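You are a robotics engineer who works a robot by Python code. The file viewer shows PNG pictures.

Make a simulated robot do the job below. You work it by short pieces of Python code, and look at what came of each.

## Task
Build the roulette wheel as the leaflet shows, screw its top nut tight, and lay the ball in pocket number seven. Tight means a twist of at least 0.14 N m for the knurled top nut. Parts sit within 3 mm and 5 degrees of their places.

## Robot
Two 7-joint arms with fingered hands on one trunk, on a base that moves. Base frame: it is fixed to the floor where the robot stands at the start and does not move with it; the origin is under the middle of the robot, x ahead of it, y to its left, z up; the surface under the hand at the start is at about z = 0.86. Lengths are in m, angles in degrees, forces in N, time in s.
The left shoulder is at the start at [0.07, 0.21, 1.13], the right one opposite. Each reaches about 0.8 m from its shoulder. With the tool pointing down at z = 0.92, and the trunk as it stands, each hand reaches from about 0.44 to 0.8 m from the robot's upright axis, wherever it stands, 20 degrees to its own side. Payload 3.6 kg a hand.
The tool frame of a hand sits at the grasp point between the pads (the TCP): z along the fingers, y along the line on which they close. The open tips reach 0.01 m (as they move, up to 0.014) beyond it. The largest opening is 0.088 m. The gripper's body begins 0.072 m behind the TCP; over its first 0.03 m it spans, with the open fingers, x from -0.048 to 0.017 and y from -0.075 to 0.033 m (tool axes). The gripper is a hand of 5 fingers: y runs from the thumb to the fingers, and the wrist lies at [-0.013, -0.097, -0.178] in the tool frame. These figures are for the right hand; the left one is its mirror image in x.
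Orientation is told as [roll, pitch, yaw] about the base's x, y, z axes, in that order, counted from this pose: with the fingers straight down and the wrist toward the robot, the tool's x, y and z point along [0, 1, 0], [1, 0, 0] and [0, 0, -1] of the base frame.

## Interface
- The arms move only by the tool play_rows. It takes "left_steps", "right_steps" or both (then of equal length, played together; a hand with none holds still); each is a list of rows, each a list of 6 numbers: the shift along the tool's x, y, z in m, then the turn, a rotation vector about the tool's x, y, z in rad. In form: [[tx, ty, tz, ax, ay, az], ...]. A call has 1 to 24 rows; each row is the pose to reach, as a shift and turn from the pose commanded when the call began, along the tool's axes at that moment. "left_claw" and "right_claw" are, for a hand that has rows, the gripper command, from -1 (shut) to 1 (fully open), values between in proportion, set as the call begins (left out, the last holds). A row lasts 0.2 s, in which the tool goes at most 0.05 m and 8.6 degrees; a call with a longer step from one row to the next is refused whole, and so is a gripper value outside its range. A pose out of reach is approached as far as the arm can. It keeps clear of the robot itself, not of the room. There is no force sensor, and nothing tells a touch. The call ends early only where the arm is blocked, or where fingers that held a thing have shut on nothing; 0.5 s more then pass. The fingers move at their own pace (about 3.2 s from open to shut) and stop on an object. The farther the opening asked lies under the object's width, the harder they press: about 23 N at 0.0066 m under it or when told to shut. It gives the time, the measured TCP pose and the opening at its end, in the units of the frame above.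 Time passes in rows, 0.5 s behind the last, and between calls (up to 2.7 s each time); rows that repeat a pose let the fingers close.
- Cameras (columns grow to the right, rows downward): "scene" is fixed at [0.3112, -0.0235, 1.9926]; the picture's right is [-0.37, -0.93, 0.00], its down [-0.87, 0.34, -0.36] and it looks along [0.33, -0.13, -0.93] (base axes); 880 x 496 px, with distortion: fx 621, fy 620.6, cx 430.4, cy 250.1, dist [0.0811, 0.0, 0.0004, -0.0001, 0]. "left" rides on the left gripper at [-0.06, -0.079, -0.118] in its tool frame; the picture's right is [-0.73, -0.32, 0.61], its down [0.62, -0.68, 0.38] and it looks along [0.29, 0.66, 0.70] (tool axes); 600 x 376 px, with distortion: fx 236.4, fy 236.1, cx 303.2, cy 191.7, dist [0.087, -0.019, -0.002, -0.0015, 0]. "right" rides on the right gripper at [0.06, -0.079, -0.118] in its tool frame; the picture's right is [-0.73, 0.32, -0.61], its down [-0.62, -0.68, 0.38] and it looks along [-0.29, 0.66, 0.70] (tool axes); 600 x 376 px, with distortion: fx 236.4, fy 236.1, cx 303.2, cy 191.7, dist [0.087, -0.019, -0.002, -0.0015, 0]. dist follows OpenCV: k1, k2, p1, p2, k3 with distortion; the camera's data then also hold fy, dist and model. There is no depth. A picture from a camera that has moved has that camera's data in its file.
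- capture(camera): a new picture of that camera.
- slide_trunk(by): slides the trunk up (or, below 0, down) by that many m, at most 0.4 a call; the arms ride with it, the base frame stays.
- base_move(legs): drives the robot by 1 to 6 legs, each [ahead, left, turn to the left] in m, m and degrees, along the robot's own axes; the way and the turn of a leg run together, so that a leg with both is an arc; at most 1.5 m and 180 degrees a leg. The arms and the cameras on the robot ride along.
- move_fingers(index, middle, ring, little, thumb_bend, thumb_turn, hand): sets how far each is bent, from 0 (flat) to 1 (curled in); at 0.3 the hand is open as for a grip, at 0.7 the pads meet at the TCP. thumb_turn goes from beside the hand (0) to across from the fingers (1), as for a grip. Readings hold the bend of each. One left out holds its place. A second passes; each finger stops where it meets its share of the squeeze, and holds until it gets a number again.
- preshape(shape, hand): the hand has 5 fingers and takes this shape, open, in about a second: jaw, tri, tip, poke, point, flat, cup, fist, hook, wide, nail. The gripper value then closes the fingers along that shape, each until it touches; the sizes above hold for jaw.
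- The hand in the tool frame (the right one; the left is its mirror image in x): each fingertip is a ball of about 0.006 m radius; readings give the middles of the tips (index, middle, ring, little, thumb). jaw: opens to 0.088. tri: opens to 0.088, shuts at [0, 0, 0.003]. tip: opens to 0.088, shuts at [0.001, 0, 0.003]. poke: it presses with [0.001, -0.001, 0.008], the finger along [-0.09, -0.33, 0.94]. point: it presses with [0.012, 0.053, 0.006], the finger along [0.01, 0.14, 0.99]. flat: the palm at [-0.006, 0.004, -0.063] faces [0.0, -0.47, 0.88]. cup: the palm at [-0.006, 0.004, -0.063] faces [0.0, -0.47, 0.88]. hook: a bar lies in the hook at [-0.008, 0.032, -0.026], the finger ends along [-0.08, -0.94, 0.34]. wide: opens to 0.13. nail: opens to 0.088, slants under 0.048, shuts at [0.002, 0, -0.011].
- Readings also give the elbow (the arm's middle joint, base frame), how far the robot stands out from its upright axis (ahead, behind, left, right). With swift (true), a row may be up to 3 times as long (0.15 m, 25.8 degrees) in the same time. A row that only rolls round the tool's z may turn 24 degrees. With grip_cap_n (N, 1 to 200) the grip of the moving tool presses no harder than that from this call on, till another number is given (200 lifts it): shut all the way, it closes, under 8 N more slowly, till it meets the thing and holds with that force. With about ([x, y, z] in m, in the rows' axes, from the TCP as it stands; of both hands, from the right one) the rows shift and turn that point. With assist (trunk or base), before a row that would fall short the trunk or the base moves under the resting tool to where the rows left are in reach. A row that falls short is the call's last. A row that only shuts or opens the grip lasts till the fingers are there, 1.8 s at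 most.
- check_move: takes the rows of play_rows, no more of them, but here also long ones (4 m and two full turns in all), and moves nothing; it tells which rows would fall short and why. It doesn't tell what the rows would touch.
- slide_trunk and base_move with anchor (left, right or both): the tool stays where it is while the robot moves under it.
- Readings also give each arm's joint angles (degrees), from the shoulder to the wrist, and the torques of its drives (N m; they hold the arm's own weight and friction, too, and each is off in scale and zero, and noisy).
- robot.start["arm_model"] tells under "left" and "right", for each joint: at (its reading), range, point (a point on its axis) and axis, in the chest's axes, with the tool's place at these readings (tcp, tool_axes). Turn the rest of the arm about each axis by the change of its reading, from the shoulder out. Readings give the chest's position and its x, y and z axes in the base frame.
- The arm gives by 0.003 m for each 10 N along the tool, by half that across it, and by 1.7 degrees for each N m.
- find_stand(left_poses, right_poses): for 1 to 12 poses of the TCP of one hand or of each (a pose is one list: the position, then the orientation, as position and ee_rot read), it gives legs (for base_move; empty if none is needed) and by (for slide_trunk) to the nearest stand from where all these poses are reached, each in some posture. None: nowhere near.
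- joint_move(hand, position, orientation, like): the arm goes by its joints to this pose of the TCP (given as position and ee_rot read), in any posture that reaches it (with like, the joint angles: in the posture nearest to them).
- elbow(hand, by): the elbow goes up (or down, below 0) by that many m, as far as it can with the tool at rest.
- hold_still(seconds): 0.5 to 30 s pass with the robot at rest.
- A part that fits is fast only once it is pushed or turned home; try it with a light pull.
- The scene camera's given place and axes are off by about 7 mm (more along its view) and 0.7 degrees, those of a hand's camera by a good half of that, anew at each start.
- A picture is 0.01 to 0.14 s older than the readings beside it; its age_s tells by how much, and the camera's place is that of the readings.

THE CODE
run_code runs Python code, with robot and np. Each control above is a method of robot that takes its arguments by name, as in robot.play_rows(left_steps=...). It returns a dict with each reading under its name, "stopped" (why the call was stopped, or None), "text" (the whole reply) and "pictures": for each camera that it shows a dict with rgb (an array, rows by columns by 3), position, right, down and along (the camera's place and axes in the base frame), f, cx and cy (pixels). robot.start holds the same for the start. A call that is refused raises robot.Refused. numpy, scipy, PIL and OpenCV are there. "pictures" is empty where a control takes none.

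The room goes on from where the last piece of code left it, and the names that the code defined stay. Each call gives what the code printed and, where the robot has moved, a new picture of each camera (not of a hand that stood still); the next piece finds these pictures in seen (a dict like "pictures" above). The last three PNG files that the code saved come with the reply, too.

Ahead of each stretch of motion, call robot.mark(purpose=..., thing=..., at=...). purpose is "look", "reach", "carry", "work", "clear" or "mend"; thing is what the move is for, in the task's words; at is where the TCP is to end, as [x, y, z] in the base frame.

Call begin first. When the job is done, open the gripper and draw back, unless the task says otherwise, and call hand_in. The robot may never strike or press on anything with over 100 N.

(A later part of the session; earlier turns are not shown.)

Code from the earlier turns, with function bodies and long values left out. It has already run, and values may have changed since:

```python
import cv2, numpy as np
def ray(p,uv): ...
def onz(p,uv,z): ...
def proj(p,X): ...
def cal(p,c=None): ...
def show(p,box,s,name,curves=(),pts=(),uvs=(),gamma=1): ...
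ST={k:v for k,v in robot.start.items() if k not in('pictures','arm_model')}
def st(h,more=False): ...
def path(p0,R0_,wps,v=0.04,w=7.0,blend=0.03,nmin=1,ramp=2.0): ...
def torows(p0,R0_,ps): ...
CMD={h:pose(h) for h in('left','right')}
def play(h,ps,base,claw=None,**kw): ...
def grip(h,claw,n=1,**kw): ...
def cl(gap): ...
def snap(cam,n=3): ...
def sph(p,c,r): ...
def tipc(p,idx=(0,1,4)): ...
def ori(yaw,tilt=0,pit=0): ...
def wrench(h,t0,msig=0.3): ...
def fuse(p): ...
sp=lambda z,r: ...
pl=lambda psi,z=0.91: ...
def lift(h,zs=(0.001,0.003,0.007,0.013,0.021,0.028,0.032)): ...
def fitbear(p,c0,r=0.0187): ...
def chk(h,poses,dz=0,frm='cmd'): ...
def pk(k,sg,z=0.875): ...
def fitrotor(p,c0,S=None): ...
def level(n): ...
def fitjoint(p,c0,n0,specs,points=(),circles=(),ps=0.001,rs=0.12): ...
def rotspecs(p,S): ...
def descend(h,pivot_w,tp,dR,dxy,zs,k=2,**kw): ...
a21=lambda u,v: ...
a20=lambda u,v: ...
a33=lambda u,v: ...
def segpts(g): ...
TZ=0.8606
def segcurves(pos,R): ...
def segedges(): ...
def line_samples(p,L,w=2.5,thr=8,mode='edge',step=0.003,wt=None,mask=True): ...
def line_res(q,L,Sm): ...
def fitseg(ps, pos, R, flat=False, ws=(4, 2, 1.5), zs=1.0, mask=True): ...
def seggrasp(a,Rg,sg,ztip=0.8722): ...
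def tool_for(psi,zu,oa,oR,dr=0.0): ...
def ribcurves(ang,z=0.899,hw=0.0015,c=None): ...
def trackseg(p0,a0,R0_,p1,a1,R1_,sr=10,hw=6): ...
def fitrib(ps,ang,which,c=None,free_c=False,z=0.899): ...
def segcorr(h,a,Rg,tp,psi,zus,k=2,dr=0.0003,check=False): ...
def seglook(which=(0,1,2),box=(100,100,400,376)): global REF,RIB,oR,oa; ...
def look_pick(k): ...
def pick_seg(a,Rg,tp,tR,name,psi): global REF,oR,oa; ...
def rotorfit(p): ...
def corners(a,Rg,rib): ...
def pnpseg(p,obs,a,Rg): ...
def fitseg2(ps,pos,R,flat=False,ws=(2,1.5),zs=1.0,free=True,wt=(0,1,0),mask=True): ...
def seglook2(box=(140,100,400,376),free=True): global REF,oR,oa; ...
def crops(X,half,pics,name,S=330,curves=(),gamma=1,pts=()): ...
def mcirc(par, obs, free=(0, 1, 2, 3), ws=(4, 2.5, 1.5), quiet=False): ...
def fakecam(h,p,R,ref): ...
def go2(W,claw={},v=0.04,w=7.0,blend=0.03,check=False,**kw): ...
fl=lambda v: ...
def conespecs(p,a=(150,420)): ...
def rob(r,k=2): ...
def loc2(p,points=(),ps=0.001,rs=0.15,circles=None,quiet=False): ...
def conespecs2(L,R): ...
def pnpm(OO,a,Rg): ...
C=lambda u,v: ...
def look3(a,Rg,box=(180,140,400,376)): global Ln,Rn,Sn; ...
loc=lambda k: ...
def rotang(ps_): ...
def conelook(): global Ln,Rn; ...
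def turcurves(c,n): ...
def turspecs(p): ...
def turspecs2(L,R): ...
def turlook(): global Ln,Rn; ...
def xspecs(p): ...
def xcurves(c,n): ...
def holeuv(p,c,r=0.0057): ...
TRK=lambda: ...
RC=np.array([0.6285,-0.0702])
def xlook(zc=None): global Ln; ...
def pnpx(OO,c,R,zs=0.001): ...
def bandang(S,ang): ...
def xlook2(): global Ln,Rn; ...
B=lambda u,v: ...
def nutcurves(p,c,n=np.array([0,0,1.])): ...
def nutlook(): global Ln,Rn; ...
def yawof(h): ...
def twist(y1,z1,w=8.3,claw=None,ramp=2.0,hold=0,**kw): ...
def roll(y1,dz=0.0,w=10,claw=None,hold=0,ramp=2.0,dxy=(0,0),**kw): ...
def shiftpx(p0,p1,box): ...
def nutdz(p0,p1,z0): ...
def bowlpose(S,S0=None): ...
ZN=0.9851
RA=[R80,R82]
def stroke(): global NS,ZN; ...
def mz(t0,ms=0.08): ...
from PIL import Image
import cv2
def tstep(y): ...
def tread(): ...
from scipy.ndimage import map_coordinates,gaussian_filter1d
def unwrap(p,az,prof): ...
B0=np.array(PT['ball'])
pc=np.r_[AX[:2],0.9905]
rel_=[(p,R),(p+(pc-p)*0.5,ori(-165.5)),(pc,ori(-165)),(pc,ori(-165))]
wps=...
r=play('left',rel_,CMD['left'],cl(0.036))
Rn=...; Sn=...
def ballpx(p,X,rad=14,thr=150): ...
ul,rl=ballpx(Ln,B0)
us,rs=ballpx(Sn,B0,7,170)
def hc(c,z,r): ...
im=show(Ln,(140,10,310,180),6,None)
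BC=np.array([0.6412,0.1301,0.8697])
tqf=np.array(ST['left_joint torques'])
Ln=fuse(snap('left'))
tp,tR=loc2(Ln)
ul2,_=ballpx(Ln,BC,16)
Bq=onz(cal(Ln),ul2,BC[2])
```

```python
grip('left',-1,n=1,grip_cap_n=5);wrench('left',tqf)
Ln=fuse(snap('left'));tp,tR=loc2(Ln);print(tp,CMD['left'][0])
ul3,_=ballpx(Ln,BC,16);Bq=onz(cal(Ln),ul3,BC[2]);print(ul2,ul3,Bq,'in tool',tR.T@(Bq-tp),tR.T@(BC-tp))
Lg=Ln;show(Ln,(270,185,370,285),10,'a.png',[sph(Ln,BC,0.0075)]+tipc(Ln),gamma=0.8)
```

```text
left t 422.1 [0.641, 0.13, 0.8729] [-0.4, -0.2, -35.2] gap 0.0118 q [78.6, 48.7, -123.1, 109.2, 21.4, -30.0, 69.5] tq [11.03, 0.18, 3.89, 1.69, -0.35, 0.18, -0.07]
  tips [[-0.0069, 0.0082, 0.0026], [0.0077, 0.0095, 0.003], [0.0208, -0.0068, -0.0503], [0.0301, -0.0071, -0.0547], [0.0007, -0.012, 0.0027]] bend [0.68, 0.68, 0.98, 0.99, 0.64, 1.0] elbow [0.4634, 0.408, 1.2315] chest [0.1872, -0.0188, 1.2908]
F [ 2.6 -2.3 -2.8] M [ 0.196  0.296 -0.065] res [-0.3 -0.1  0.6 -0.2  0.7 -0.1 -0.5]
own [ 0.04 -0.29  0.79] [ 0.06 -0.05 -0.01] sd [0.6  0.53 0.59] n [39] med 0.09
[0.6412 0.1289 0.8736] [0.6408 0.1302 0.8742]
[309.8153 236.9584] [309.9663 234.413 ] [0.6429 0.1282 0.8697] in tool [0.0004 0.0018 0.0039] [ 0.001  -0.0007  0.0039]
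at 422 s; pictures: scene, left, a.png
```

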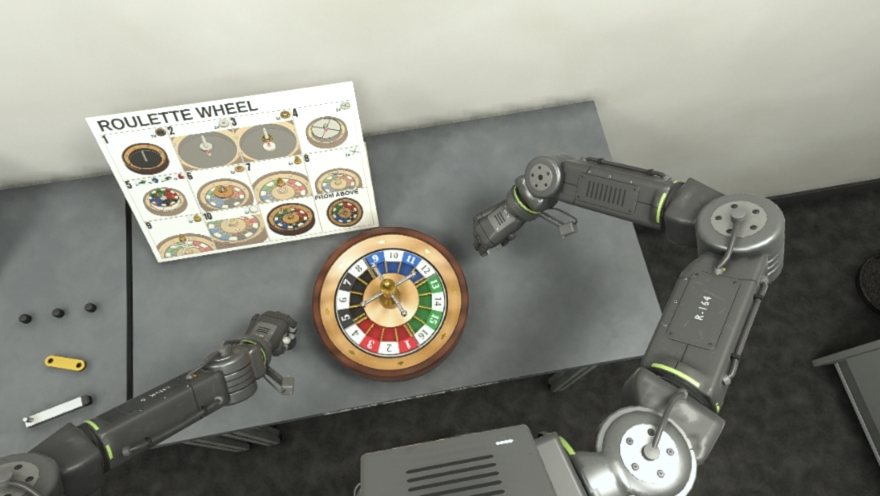

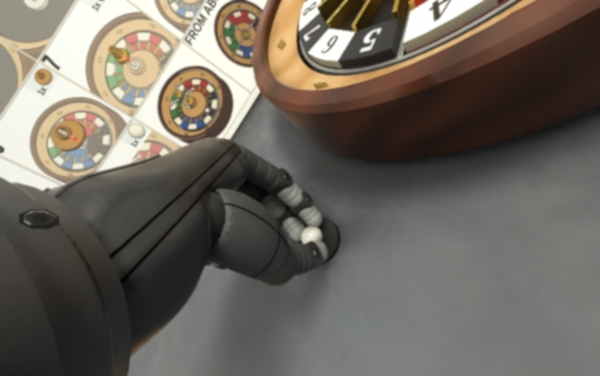

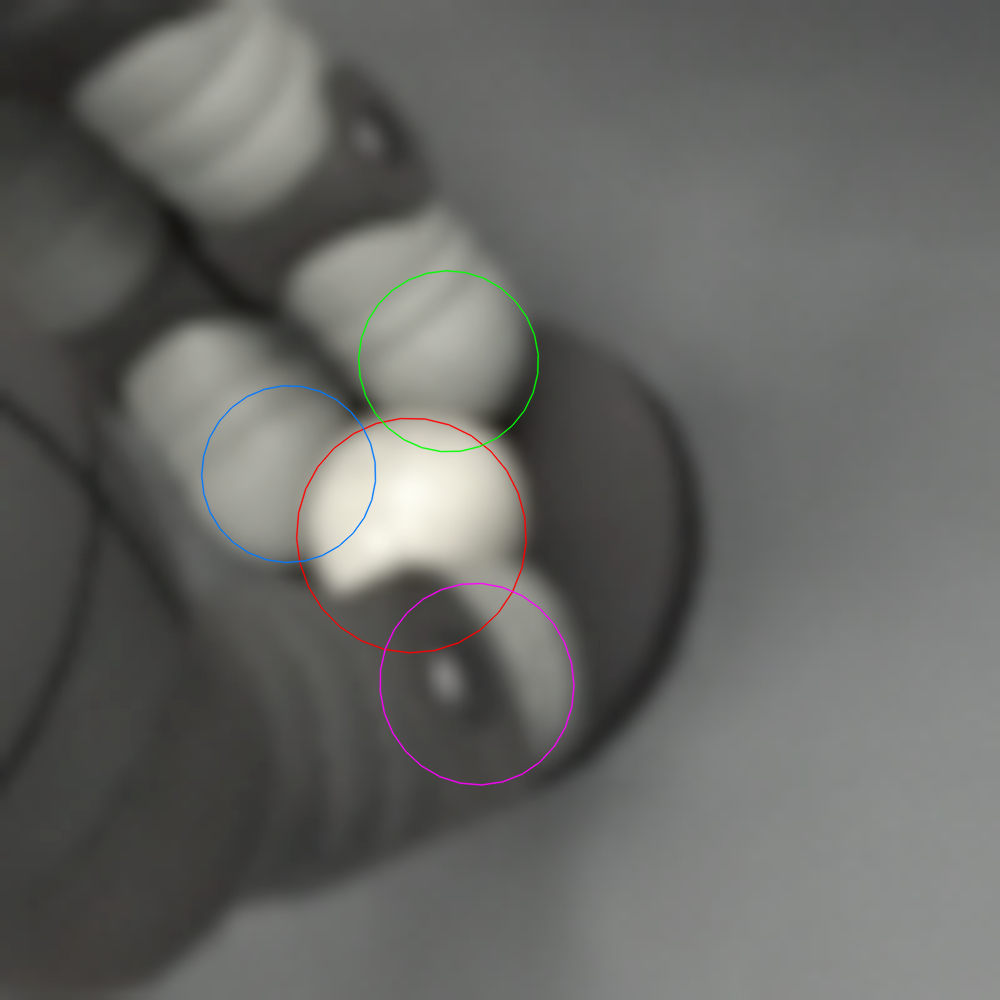

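```python
robot.mark(purpose='carry',thing='ball',at=[0.674,-0.0265,0.919])
p,R=CMD['left'];play('left',[(p+[0,0,z],R) for z in (0.002,0.006,0.012,0.018)],CMD['left']);st('left',True)
Ln=fuse(snap('left'));tp,tR=loc2(Ln);print(tp,CMD['left'][0])
print(shiftpx(Lg,Ln,(302,228,318,242)))
show(Ln,(270,185,370,285),10,'a.png',[sph(Ln,tp+tR@[0.0008,-0.0003,0.0036],0.0075),hc(BC,TZ+0.002,0.0165)]+tipc(Ln),gamma=0.8)
show(Ln,(200,0,300,90),10,'b.png')
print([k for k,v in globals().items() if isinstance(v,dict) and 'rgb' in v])
```

```text
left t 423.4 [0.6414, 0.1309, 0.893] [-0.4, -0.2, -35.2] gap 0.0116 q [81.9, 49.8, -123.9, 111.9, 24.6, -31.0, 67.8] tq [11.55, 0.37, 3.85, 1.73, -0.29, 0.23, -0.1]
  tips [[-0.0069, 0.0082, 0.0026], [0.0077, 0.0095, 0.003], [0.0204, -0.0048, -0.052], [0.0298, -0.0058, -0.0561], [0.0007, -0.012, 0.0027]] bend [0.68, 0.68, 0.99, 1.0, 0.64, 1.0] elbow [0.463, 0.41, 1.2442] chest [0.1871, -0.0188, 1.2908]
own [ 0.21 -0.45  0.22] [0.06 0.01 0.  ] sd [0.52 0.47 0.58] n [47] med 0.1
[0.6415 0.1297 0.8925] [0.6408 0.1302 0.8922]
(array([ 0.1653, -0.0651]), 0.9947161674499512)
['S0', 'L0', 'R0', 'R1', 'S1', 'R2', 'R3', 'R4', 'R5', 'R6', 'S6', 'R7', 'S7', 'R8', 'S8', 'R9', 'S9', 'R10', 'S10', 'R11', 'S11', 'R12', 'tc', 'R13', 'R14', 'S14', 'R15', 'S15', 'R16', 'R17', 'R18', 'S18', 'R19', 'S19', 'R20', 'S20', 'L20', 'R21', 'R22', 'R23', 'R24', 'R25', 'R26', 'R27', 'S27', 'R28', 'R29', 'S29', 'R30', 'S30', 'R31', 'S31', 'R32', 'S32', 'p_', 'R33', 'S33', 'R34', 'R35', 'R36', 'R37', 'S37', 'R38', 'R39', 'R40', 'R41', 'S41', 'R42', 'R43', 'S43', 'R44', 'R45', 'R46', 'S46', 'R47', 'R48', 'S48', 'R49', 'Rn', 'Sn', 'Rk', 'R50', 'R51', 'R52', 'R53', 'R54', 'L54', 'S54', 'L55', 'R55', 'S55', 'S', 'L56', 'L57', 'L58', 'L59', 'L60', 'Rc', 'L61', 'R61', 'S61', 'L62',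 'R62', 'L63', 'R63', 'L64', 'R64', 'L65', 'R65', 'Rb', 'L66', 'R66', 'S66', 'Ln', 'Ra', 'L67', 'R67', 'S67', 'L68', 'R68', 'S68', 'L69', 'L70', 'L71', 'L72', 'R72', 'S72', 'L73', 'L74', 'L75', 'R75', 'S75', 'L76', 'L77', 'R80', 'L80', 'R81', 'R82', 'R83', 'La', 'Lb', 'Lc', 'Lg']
at 423 s; pictures: scene, left, a.png, b.png
```

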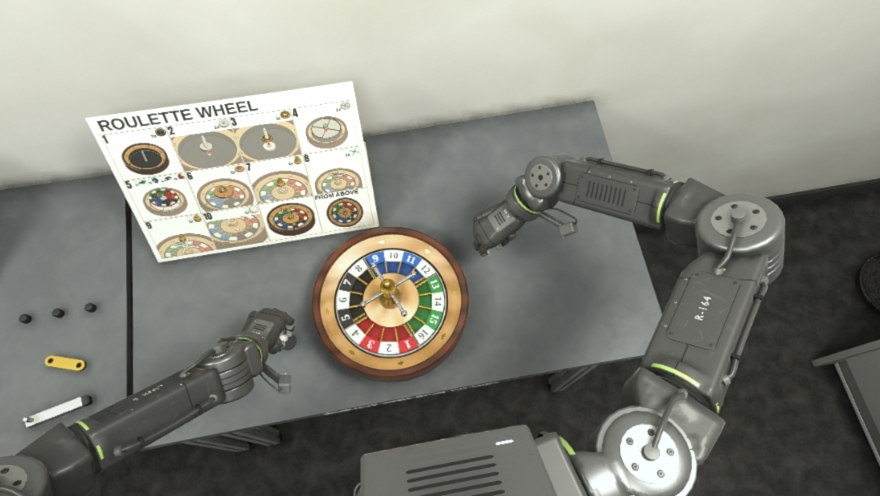

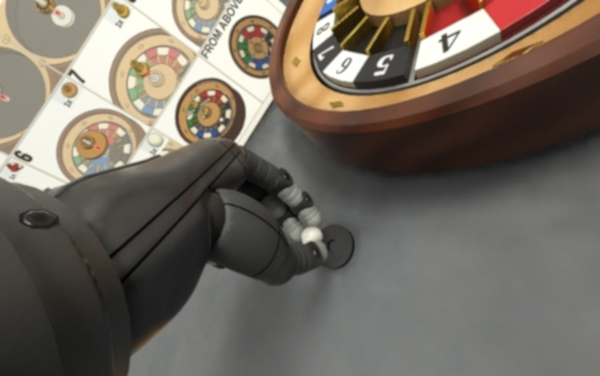

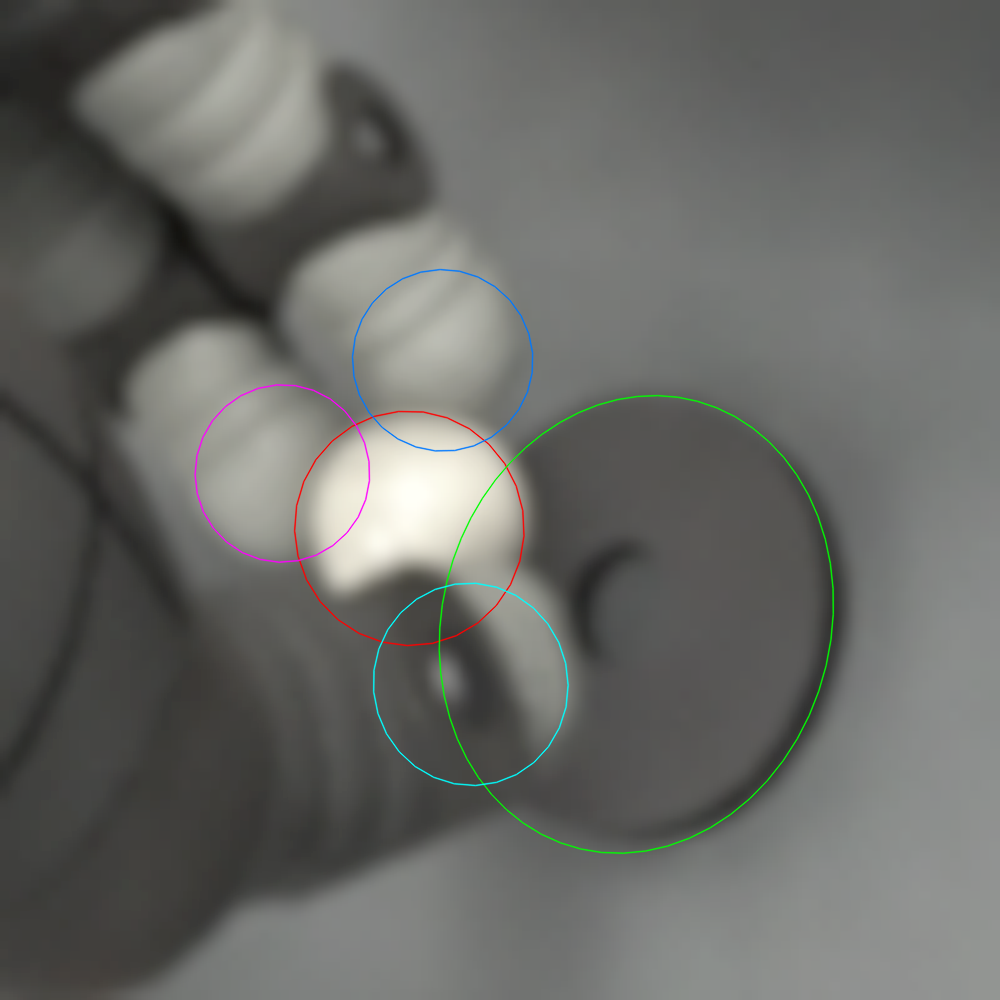

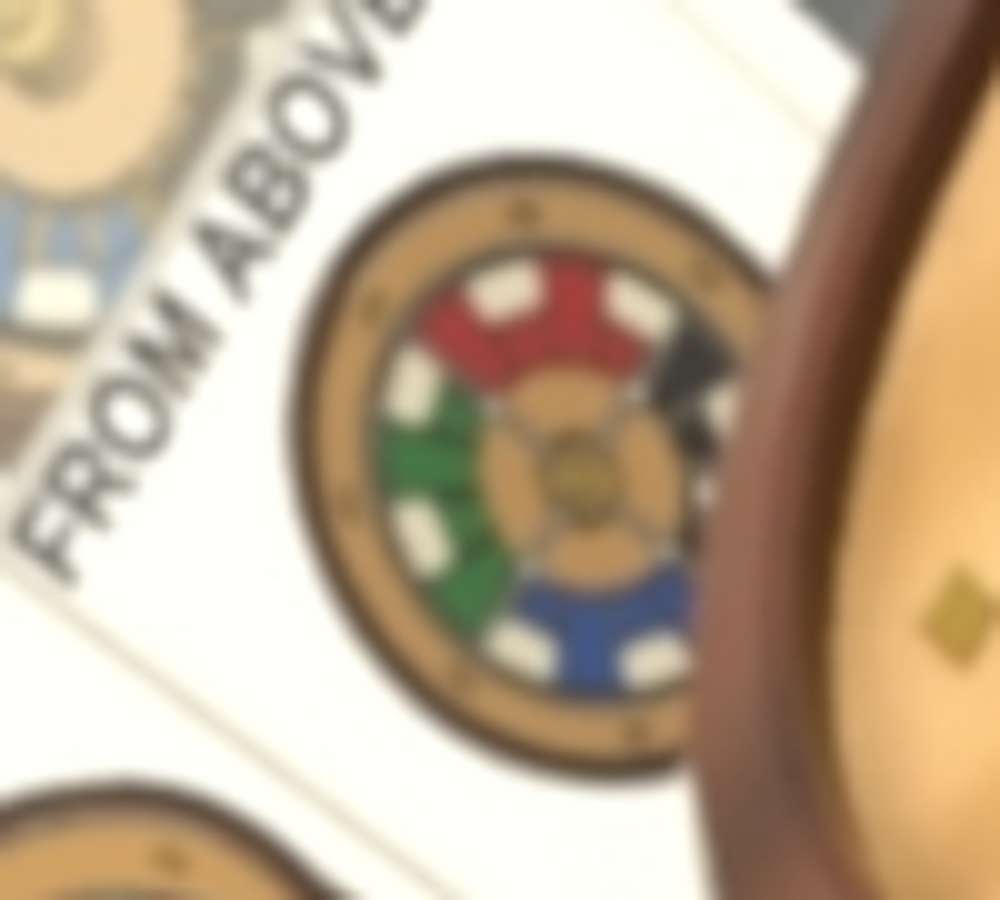

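```python
Sn=snap('scene');ba=bandang(Sn,10.2);RIBn=ba-0.34;A7=RIBn+33.75
P7=np.array(RC[:2])+0.063*np.array([np.cos(np.radians(A7)),np.sin(np.radians(A7))]);print(A7,P7)
OB=np.array([0.0004,-0.0003,0.0037]);Rput=ori(-35,-8)
hov=np.r_[P7,0.928]-Rput@OB
wps=[(np.r_[0.643,0.125,0.952],ori(-35,-2)),(np.r_[0.683,0.005,0.952],Rput),(hov,Rput)]
ps=path(*CMD['left'],wps,0.025,6.0,0.02,1);print(len(ps))
obs=[np.r_[np.array(RC[:2])+0.05*np.array([np.cos(a),np.sin(a)]),0.973] for a in np.radians([10,100])]+[np.r_[RC[:2],1.008]]
for q,Rq in ps+[(hov-[0,0,0.013],Rput)]:
    cam=q+Rq@[-0.06,-0.079,-0.118]
    print(np.round(q,3),'r',round(np.hypot(*(q[:2]-RC[:2])),3),[np.round(Rq.T@(o-q),3).tolist() for o in obs],'cam',[round(float(np.linalg.norm(cam-o)),3) for o in obs])
print(robot.check_move(left_steps=torows(*CMD['left'],ps+[(hov-[0,0,0.013],Rput)]))['text'][:200])
show(Sn,(325,245,415,335),10,'a.png',[sph(Sn,np.r_[P7,0.908],0.0075)])
```

```text
band 10.53 [-0.3 -0.6] 72
43.93500046214522 [ 0.6739 -0.0265]
12
[0.641 0.13  0.898] r 0.2 [[-0.136, 0.14, -0.075], [-0.136, 0.069, -0.075], [-0.171, 0.104, -0.11]] cam [0.236, 0.172, 0.215]
[0.642 0.128 0.915] r 0.199 [[-0.135, 0.138, -0.056], [-0.135, 0.068, -0.056], [-0.171, 0.103, -0.091]] cam [0.238, 0.176, 0.215]
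[0.643 0.126 0.937] r 0.197 [[-0.134, 0.136, -0.033], [-0.134, 0.066, -0.033], [-0.171, 0.101, -0.067]] cam [0.243, 0.184, 0.217]
[0.646 0.116 0.95 ] r 0.187 [[-0.128, 0.128, -0.018], [-0.128, 0.057, -0.018], [-0.165, 0.093, -0.051]] cam [0.24, 0.182, 0.212]
[0.653 0.096 0.952] r 0.168 [[-0.116, 0.111, -0.014], [-0.116, 0.041, -0.014], [-0.153, 0.076, -0.047]] cam [0.224, 0.168, 0.194]
[0.66  0.075 0.952] r 0.149 [[-0.103, 0.093, -0.013], [-0.103, 0.022, -0.013], [-0.141, 0.058, -0.045]] cam [0.206, 0.152, 0.175]
[0.667 0.054 0.952] r 0.13 [[-0.09, 0.075, -0.012], [-0.09, 0.004, -0.012], [-0.128, 0.04, -0.044]] cam [0.189, 0.138, 0.156]
[0.674 0.032 0.952] r 0.112 [[-0.077, 0.057, -0.012], [-0.077, -0.014, -0.012], [-0.116, 0.022, -0.043]] cam [0.173, 0.125, 0.137]
[0.68  0.011 0.951] r 0.096 [[-0.063, 0.04, -0.014], [-0.063, -0.031, -0.014], [-0.103, 0.005, -0.044]] cam [0.158, 0.115, 0.12]
[ 0.679 -0.008  0.943] r 0.08 [[-0.048, 0.029, -0.023], [-0.048, -0.041, -0.023], [-0.088, -0.006, -0.053]] cam [0.145, 0.103, 0.102]
[ 0.675 -0.022  0.935] r 0.067 [[-0.036, 0.025, -0.034], [-0.036, -0.046, -0.034], [-0.076, -0.011, -0.063]] cam [0.136, 0.094, 0.089]
[ 0.674 -0.027  0.932] r 0.063 [[-0.032, 0.023, -0.037], [-0.032, -0.048, -0.037], [-0.072, -0.012, -0.067]] cam [0.133, 0.091, 0.085]
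[ 0.674 -0.027  0.919] r 0.063 [[-0.034, 0.023, -0.05], [-0.034, -0.048, -0.05], [-0.074, -0.012, -0.08]] cam [0.125, 0.079, 0.078]
every row is in reach
left fingertips at the last pose, as now bent (base frame): [[0.677, -0.038, 0.917], [0.685, -0.026, 0.915], [0.686, -0.001, 0.966], [0.69, 0.008, 0.97], [0.664, -0.02, 0.917]]
at 423 s; pictures: scene, a.png
```

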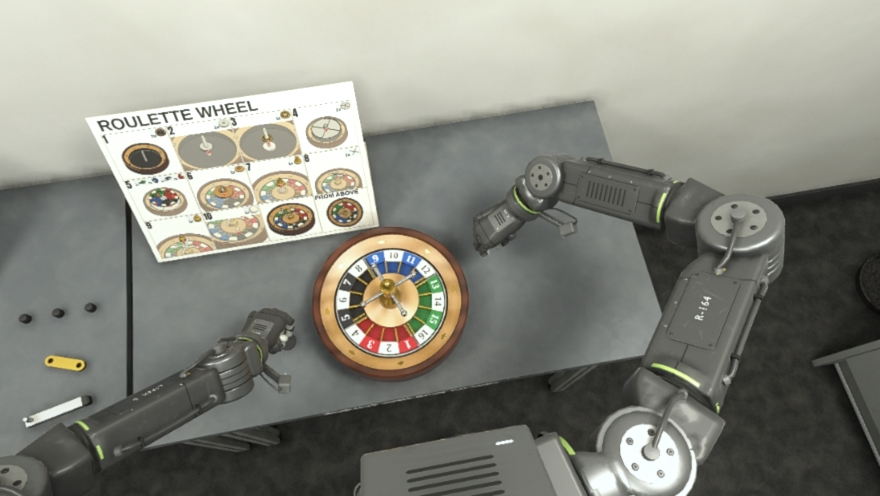

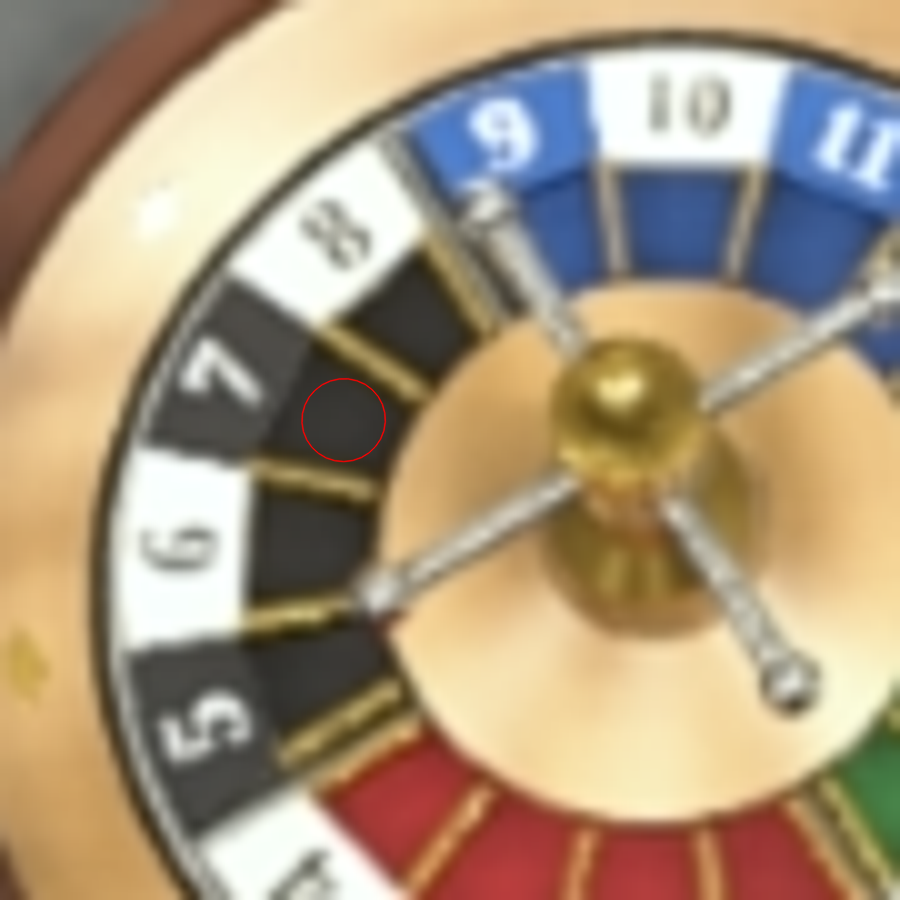

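```python
ps=path(*CMD['left'],wps,0.018,6.0,0.02,1)
play('left',ps,CMD['left']);st('left',True);tqh=np.array(ST['left_joint torques'])
def balllook():
    global Ln,Sn,Rn
    Ln=fuse(snap('left'));tp,tR=loc2(Ln);Sn=snap('scene');ba=bandang(Sn,10.2)
    b=tp+tR@OB;print('tcp',tp,'cmd',CMD['left'][0],'ball',b,'off mm',np.round((b[:2]-P7)*1000,1),shiftpx(Lg,Ln,(304,229,316,240)))
    for i in (0,1,4):
        t=tp+tR@np.array(ST['left_fingertips'][i]);d=t[:2]-RC[:2];print(' tip',i,'r',round(np.hypot(*d),4),'az',round(np.degrees(np.arctan2(d[1],d[0])),1),'z',round(t[2],4))
    show(Ln,(260,175,380,295),8,'a.png',[sph(Ln,b,0.0075),sph(Ln,np.r_[P7,0.908],0.0075)],gamma=0.8);return b,tp,tR
b,tp,tR=balllook()
```

```text
left t 426.9 [0.6735, -0.0259, 0.9339] [-8.0, -0.3, -35.1] gap 0.0105 q [83.3, 27.0, -115.4, 101.7, 41.7, -35.8, 70.3] tq [13.11, -1.12, 4.89, 0.68, -0.41, 0.25, -0.04]
  tips [[-0.0069, 0.0082, 0.0026], [0.0077, 0.0095, 0.003], [0.0204, -0.0048, -0.052], [0.031, -0.0064, -0.0567], [0.0007, -0.012, 0.0027]] bend [0.67, 0.67, 0.99, 1.0, 0.64, 1.0] elbow [0.5366, 0.3081, 1.2436] chest [0.1871, -0.0207, 1.2888]
own [-0.17 -0.75 -0.66] [-0.03  0.   -0.02] sd [0.56 0.46 0.22] n [38] med 0.18
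band 10.44 [-0.2 -0.8] 56
tcp [ 0.6735 -0.028   0.9323] cmd [ 0.6742 -0.0266  0.9317] ball [ 0.6732 -0.028   0.9286] off mm [-0.7 -1.5] (array([ 0.4683, -0.3301]), 0.9757060408592224)
 tip 0 r 0.0571 az 33.6 z 0.9307
 tip 1 r 0.0711 az 36.8 z 0.9283
 tip 4 r 0.0607 az 54.4 z 0.9294
at 427 s; pictures: scene, left, a.png
```

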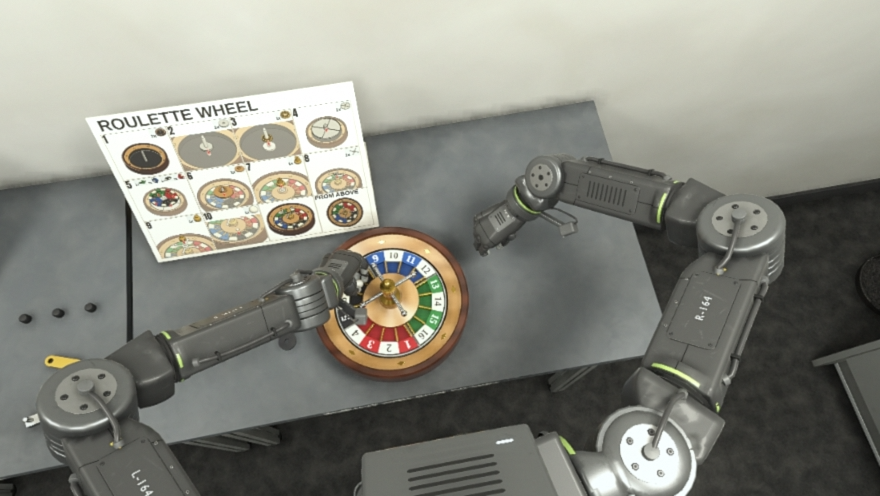

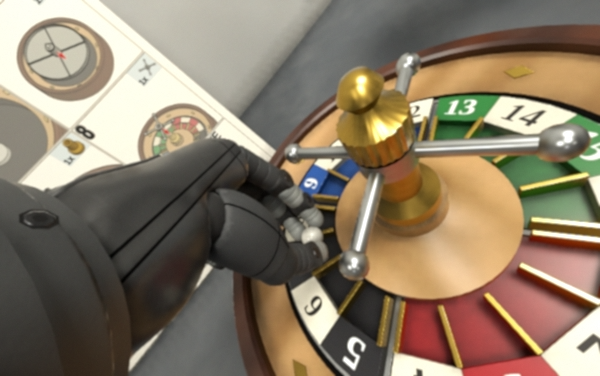

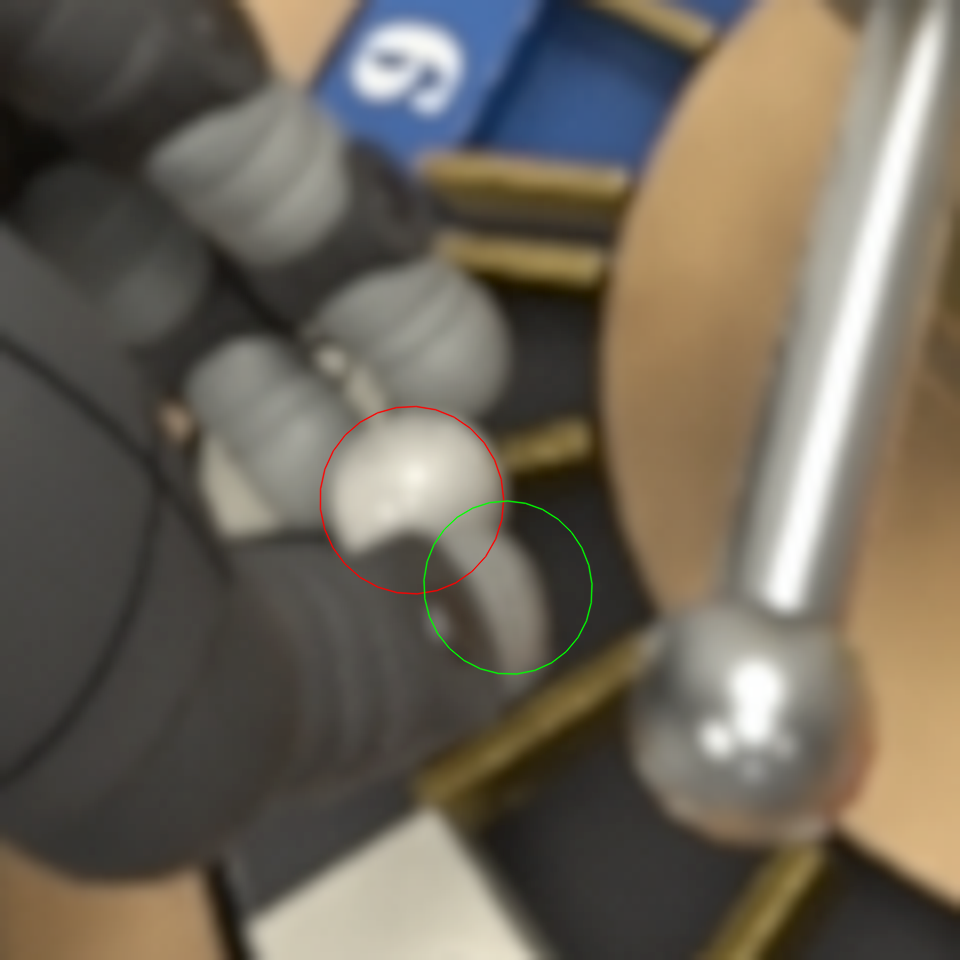

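```python
p,R=CMD['left']
play('left',[(p+[0.0003,0.0007,-z],R) for z in (0.004,0.008,0.0105,0.0114)],CMD['left']);st('left');wrench('left',tqh)
b,tp,tR=balllook()
```

```text
left t 428.1 [0.6747, -0.0263, 0.9207] [-8.0, -0.3, -35.2] gap 0.01 q [81.7, 26.6, -115.4, 99.9, 40.7, -34.8, 70.0] tq [13.02, -1.11, 4.82, 0.69, -0.44, 0.28, -0.06]
F [ 0.  -0.   0.3] M [0.052 0.041 0.027] res [ 0.  -0.1  0.  -0.   0.1 -0.  -0. ]
own [-0.22  0.23 -0.11] [ 0.01  0.03 -0.  ] sd [0.57 0.45 0.22] n [36] med 0.15
band 10.45 [-0.2 -0.8] 55
tcp [ 0.6754 -0.0272  0.9205] cmd [ 0.6745 -0.0259  0.9203] ball [ 0.6751 -0.0271  0.9168] off mm [ 1.2 -0.7] (array([ 0.2776, -0.2358]), 0.9626958966255188)
 tip 0 r 0.0591 az 33.2 z 0.919
 tip 1 r 0.0731 az 36.4 z 0.9165
 tip 4 r 0.0625 az 53.4 z 0.9177
at 428 s; pictures: scene, left, a.png
```

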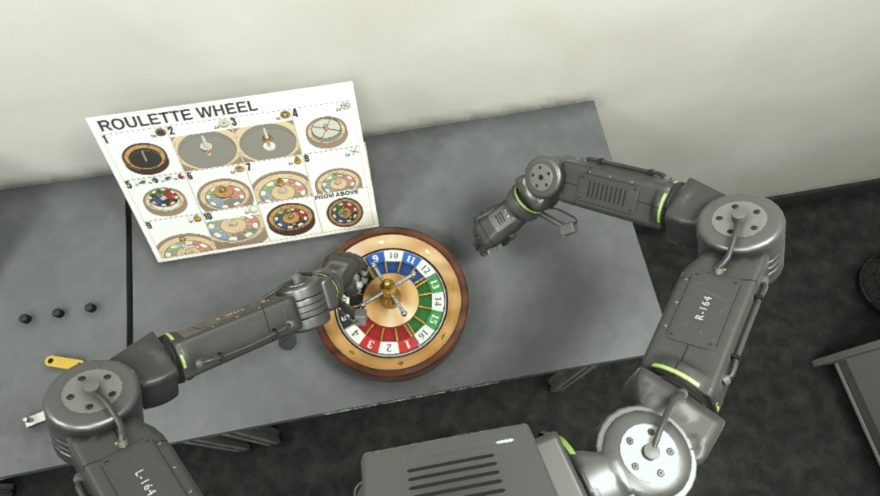

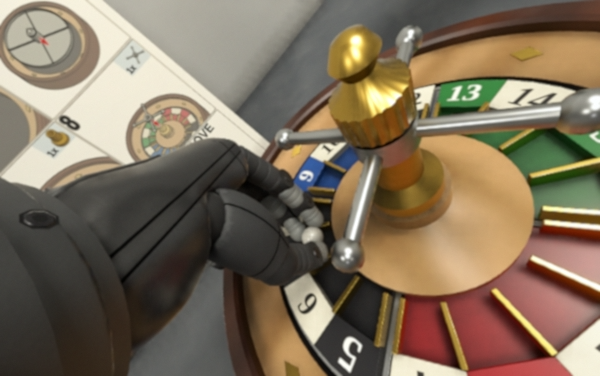

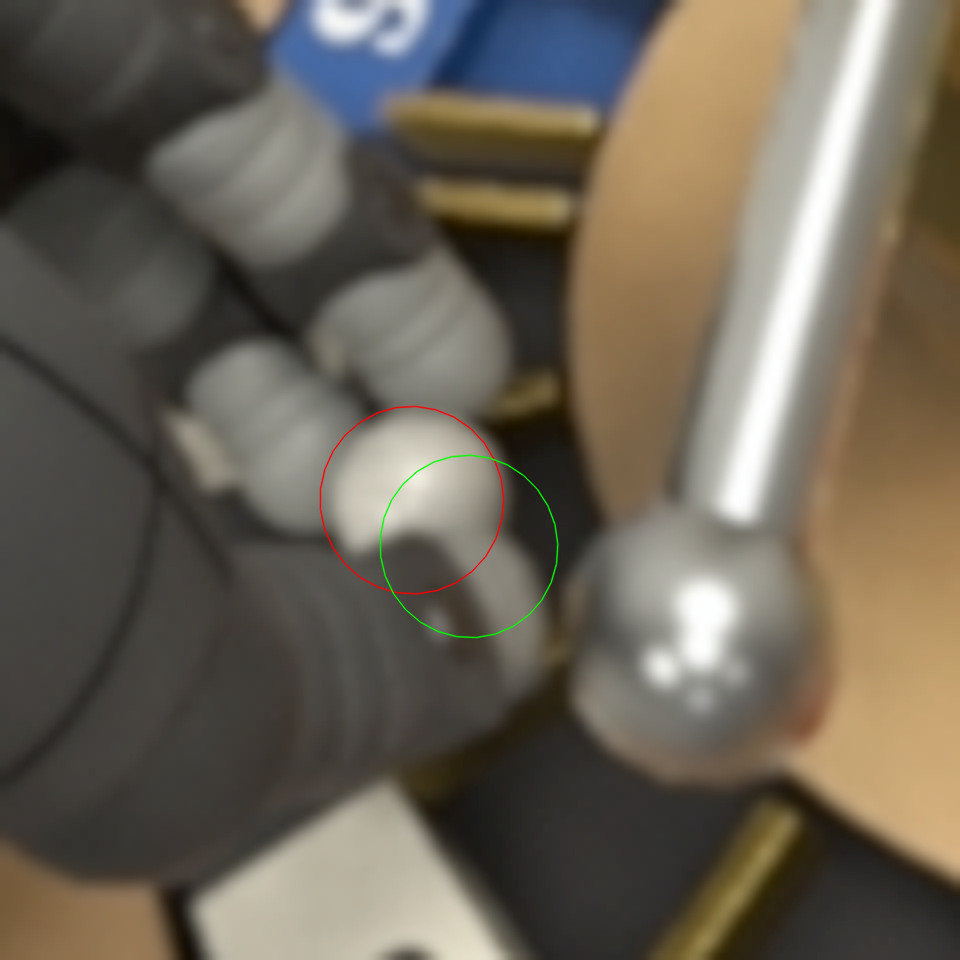

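```python
p,R=CMD['left']
play('left',[(p+[-0.0005,0.0004,-0.0012],R)]*3,CMD['left'],grip_cap_n=2);st('left');wrench('left',tqh)
b,tp,tR=balllook();show(Ln,(260,175,380,295),8,'b.png',gamma=0.8)
if np.hypot(*(b[:2]-P7))<0.002:
    robot.mark(purpose='clear',thing='ball',at=fl(CMD['left'][0]))
    grip('left',cl(0.018),n=3);wrench('left',tqh)
    Ln=fuse(snap('left'));loc2(Ln);Sn=snap('scene');bandang(Sn,10.2)
    show(Ln,(260,175,380,295),8,'a.png',[sph(Ln,np.r_[P7,0.908],0.0075)],gamma=0.8)
```

```text
left t 429.2 [0.674, -0.0267, 0.92] [-8.0, -0.3, -35.2] gap 0.0092 q [81.5, 26.8, -115.4, 100.2, 40.4, -34.8, 70.1] tq [12.5, -0.73, 3.31, 0.94, -0.18, 0.06, -0.14]
F [ 1.6 -2.3  1.1] M [ 0.094 -0.09   0.162] res [-2.1  0.8  1.7  0.1 -0.  -0.4 -0.3]
own [0.27 0.56 0.41] [-0.01 -0.04  0.02] sd [0.57 0.45 0.23] n [37] med 0.19
band 10.91 [-0.1 -0.7] 54
tcp [ 0.6742 -0.0263  0.9201] cmd [ 0.674  -0.0255  0.9191] ball [ 0.6739 -0.0263  0.9164] off mm [0.  0.2] (array([ 0.04  , -0.6296]), 0.9716659188270569)
 tip 0 r 0.0591 az 33.0 z 0.9171
 tip 1 r 0.0727 az 37.5 z 0.9161
 tip 4 r 0.0624 az 53.8 z 0.9185
left t 430.6 [0.6746, -0.0248, 0.9196] [-8.0, -0.3, -35.1] gap 0.0175 q [81.3, 26.8, -115.4, 100.1, 40.2, -34.9, 70.2] tq [12.78, -1.22, 4.31, 0.64, -0.38, 0.22, -0.09]
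  tips [[-0.0066, 0.0141, 0.0039], [0.008, 0.0141, 0.0027], [0.0214, -0.005, -0.0505], [0.0308, -0.0058, -0.0557], [-0.0004, -0.0153, 0.0017]] bend [0.62, 0.64, 0.98, 1.0, 0.61, 1.0] elbow [0.5307, 0.3075, 1.2331] chest [0.1867, -0.0206, 1.2888]
F [-0.1  0.   1.3] M [ 0.016 -0.028  0.074] res [-0.8  0.3  0.7  0.1 -0.  -0.2 -0.1]
own [-0.4  -0.18  0.41] [-0.02  0.04 -0.01] sd [0.56 0.44 0.23] n [35] med 0.11
band 9.76 [-0.1 -0.7] 54
at 431 s; pictures: scene, left, b.png, a.png
```

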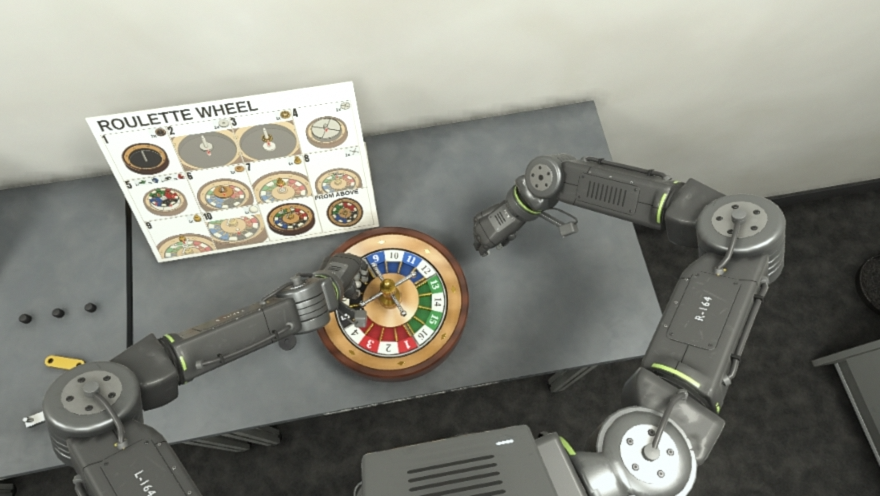

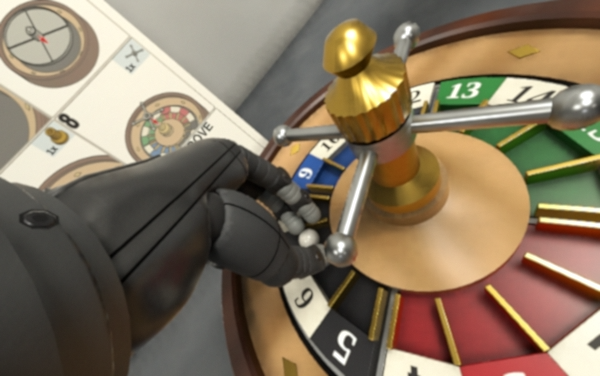

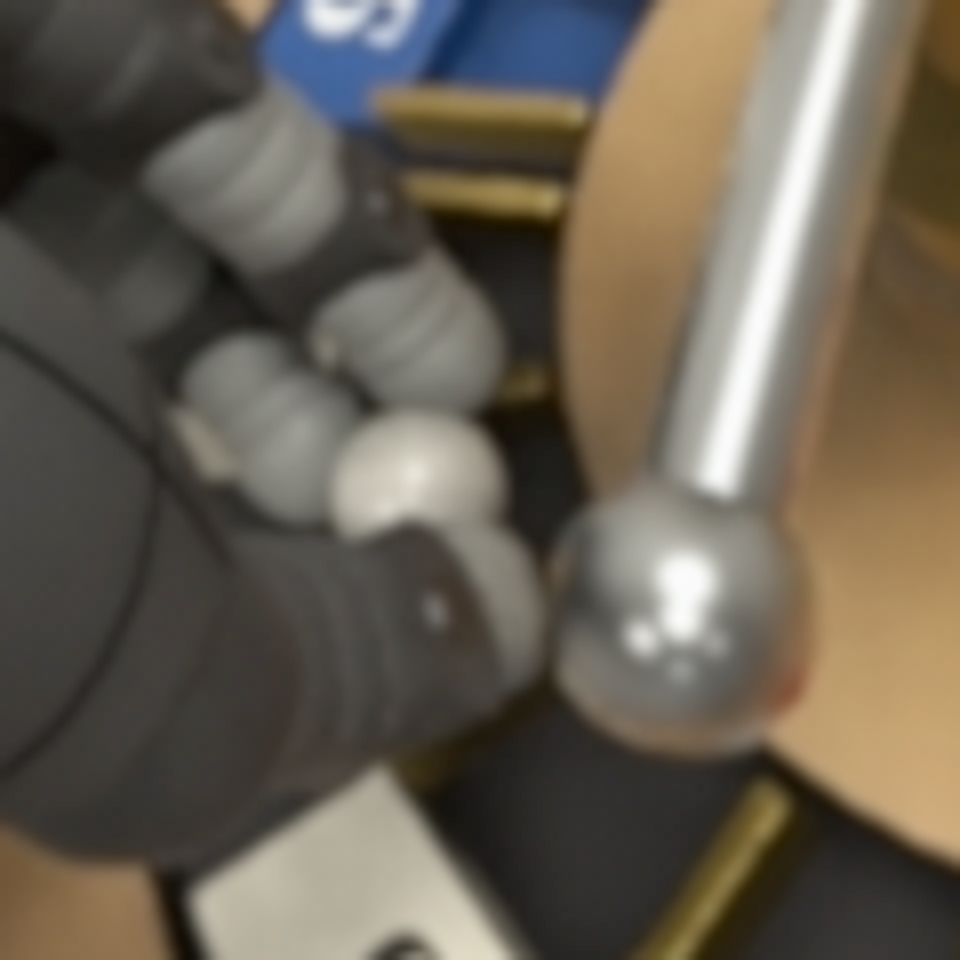

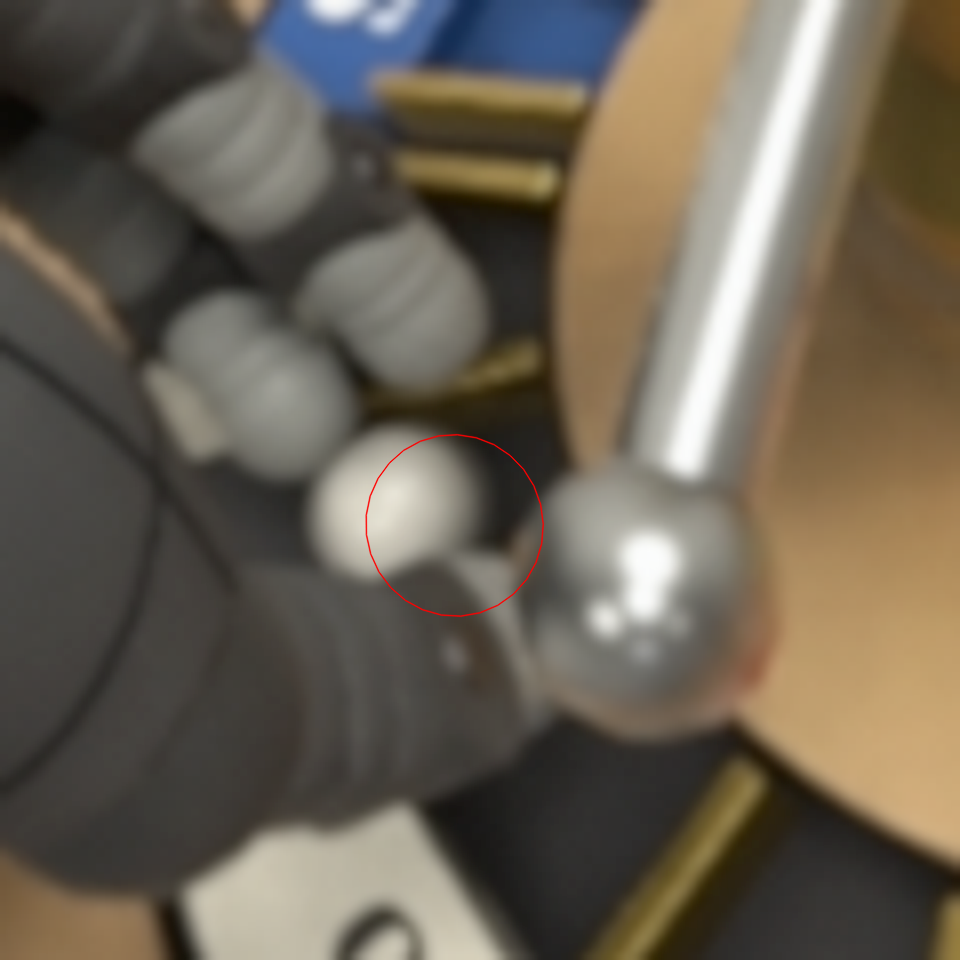

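```python
Lp=Ln;Ln=fuse(snap('left'));tp,tR=loc2(Ln);Sn=snap('scene');ba=bandang(Sn,10.2)
from scipy.optimize import least_squares
def fitball(p,X0,r=0.007,angs=range(0,360,10),z=None):
    q=cal(p);u0=proj(q,X0);R0_=np.linalg.norm(proj(q,sph(p,X0,r))-u0,axis=1).mean();g=p['rgb'].astype(float).mean(-1);E=[]
    for a in np.radians(list(angs)):
        t=np.linspace(0.6,1.35,60)*R0_;v=map_coordinates(g,[u0[1]+t*np.sin(a),u0[0]+t*np.cos(a)],order=3);d=np.gradient(v);k=d.argmin()
        if 3<k<56 and v[-1]<75: E.append(u0+t[k]*np.array([np.cos(a),np.sin(a)]))
    V=np.array([ray(q,e) for e in E]);z=X0[2]
    f=lambda x:np.linalg.norm(np.cross(V,np.r_[x[:2],z]-q['position']),axis=1)-x[2]
    s=least_squares(f,np.r_[X0[:2],r],loss='soft_l1',f_scale=0.0002);d=s.x[:2]-RC[:2]
    print('ball',np.round(s.x,4),'r',round(np.hypot(*d),4),'az',round(np.degrees(np.arctan2(d[1],d[0])),1),'n',len(E));return np.r_[s.x[:2],z],s.x[2],E
X0=onz(cal(Lp),np.array([260+394/8-.5,175+505/8-.5]),0.9075);Xp,_,_=fitball(Lp,X0)
un,_=ballpx(Ln,Xp,14,140);Xb,rb,E=fitball(Ln,onz(cal(Ln),un,0.9075))
show(Ln,(280,205,350,275),14,'a.png',[sph(Ln,Xb,rb),sph(Ln,np.r_[P7,0.9075],0.007),sp(0.9063,0.075)],uvs=E,gamma=0.7)
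show(Sn,(325,245,415,335),10,'c.png',[sph(Sn,Xb,0.007)])
show(Sn,(320,190,368,236),20,'b.png')
```

```text
own [-0.4  -0.15  0.43] [-0.02  0.04 -0.01] sd [0.56 0.44 0.23] n [35] med 0.11
band 9.77 [-0.1 -0.7] 54
ball [ 0.6808 -0.0259  0.0066] r 0.0685 az 40.3 n 29
ball [ 0.6815 -0.0256  0.0066] r 0.0693 az 40.1 n 30
at 431 s; pictures: a.png, c.png, b.png
```

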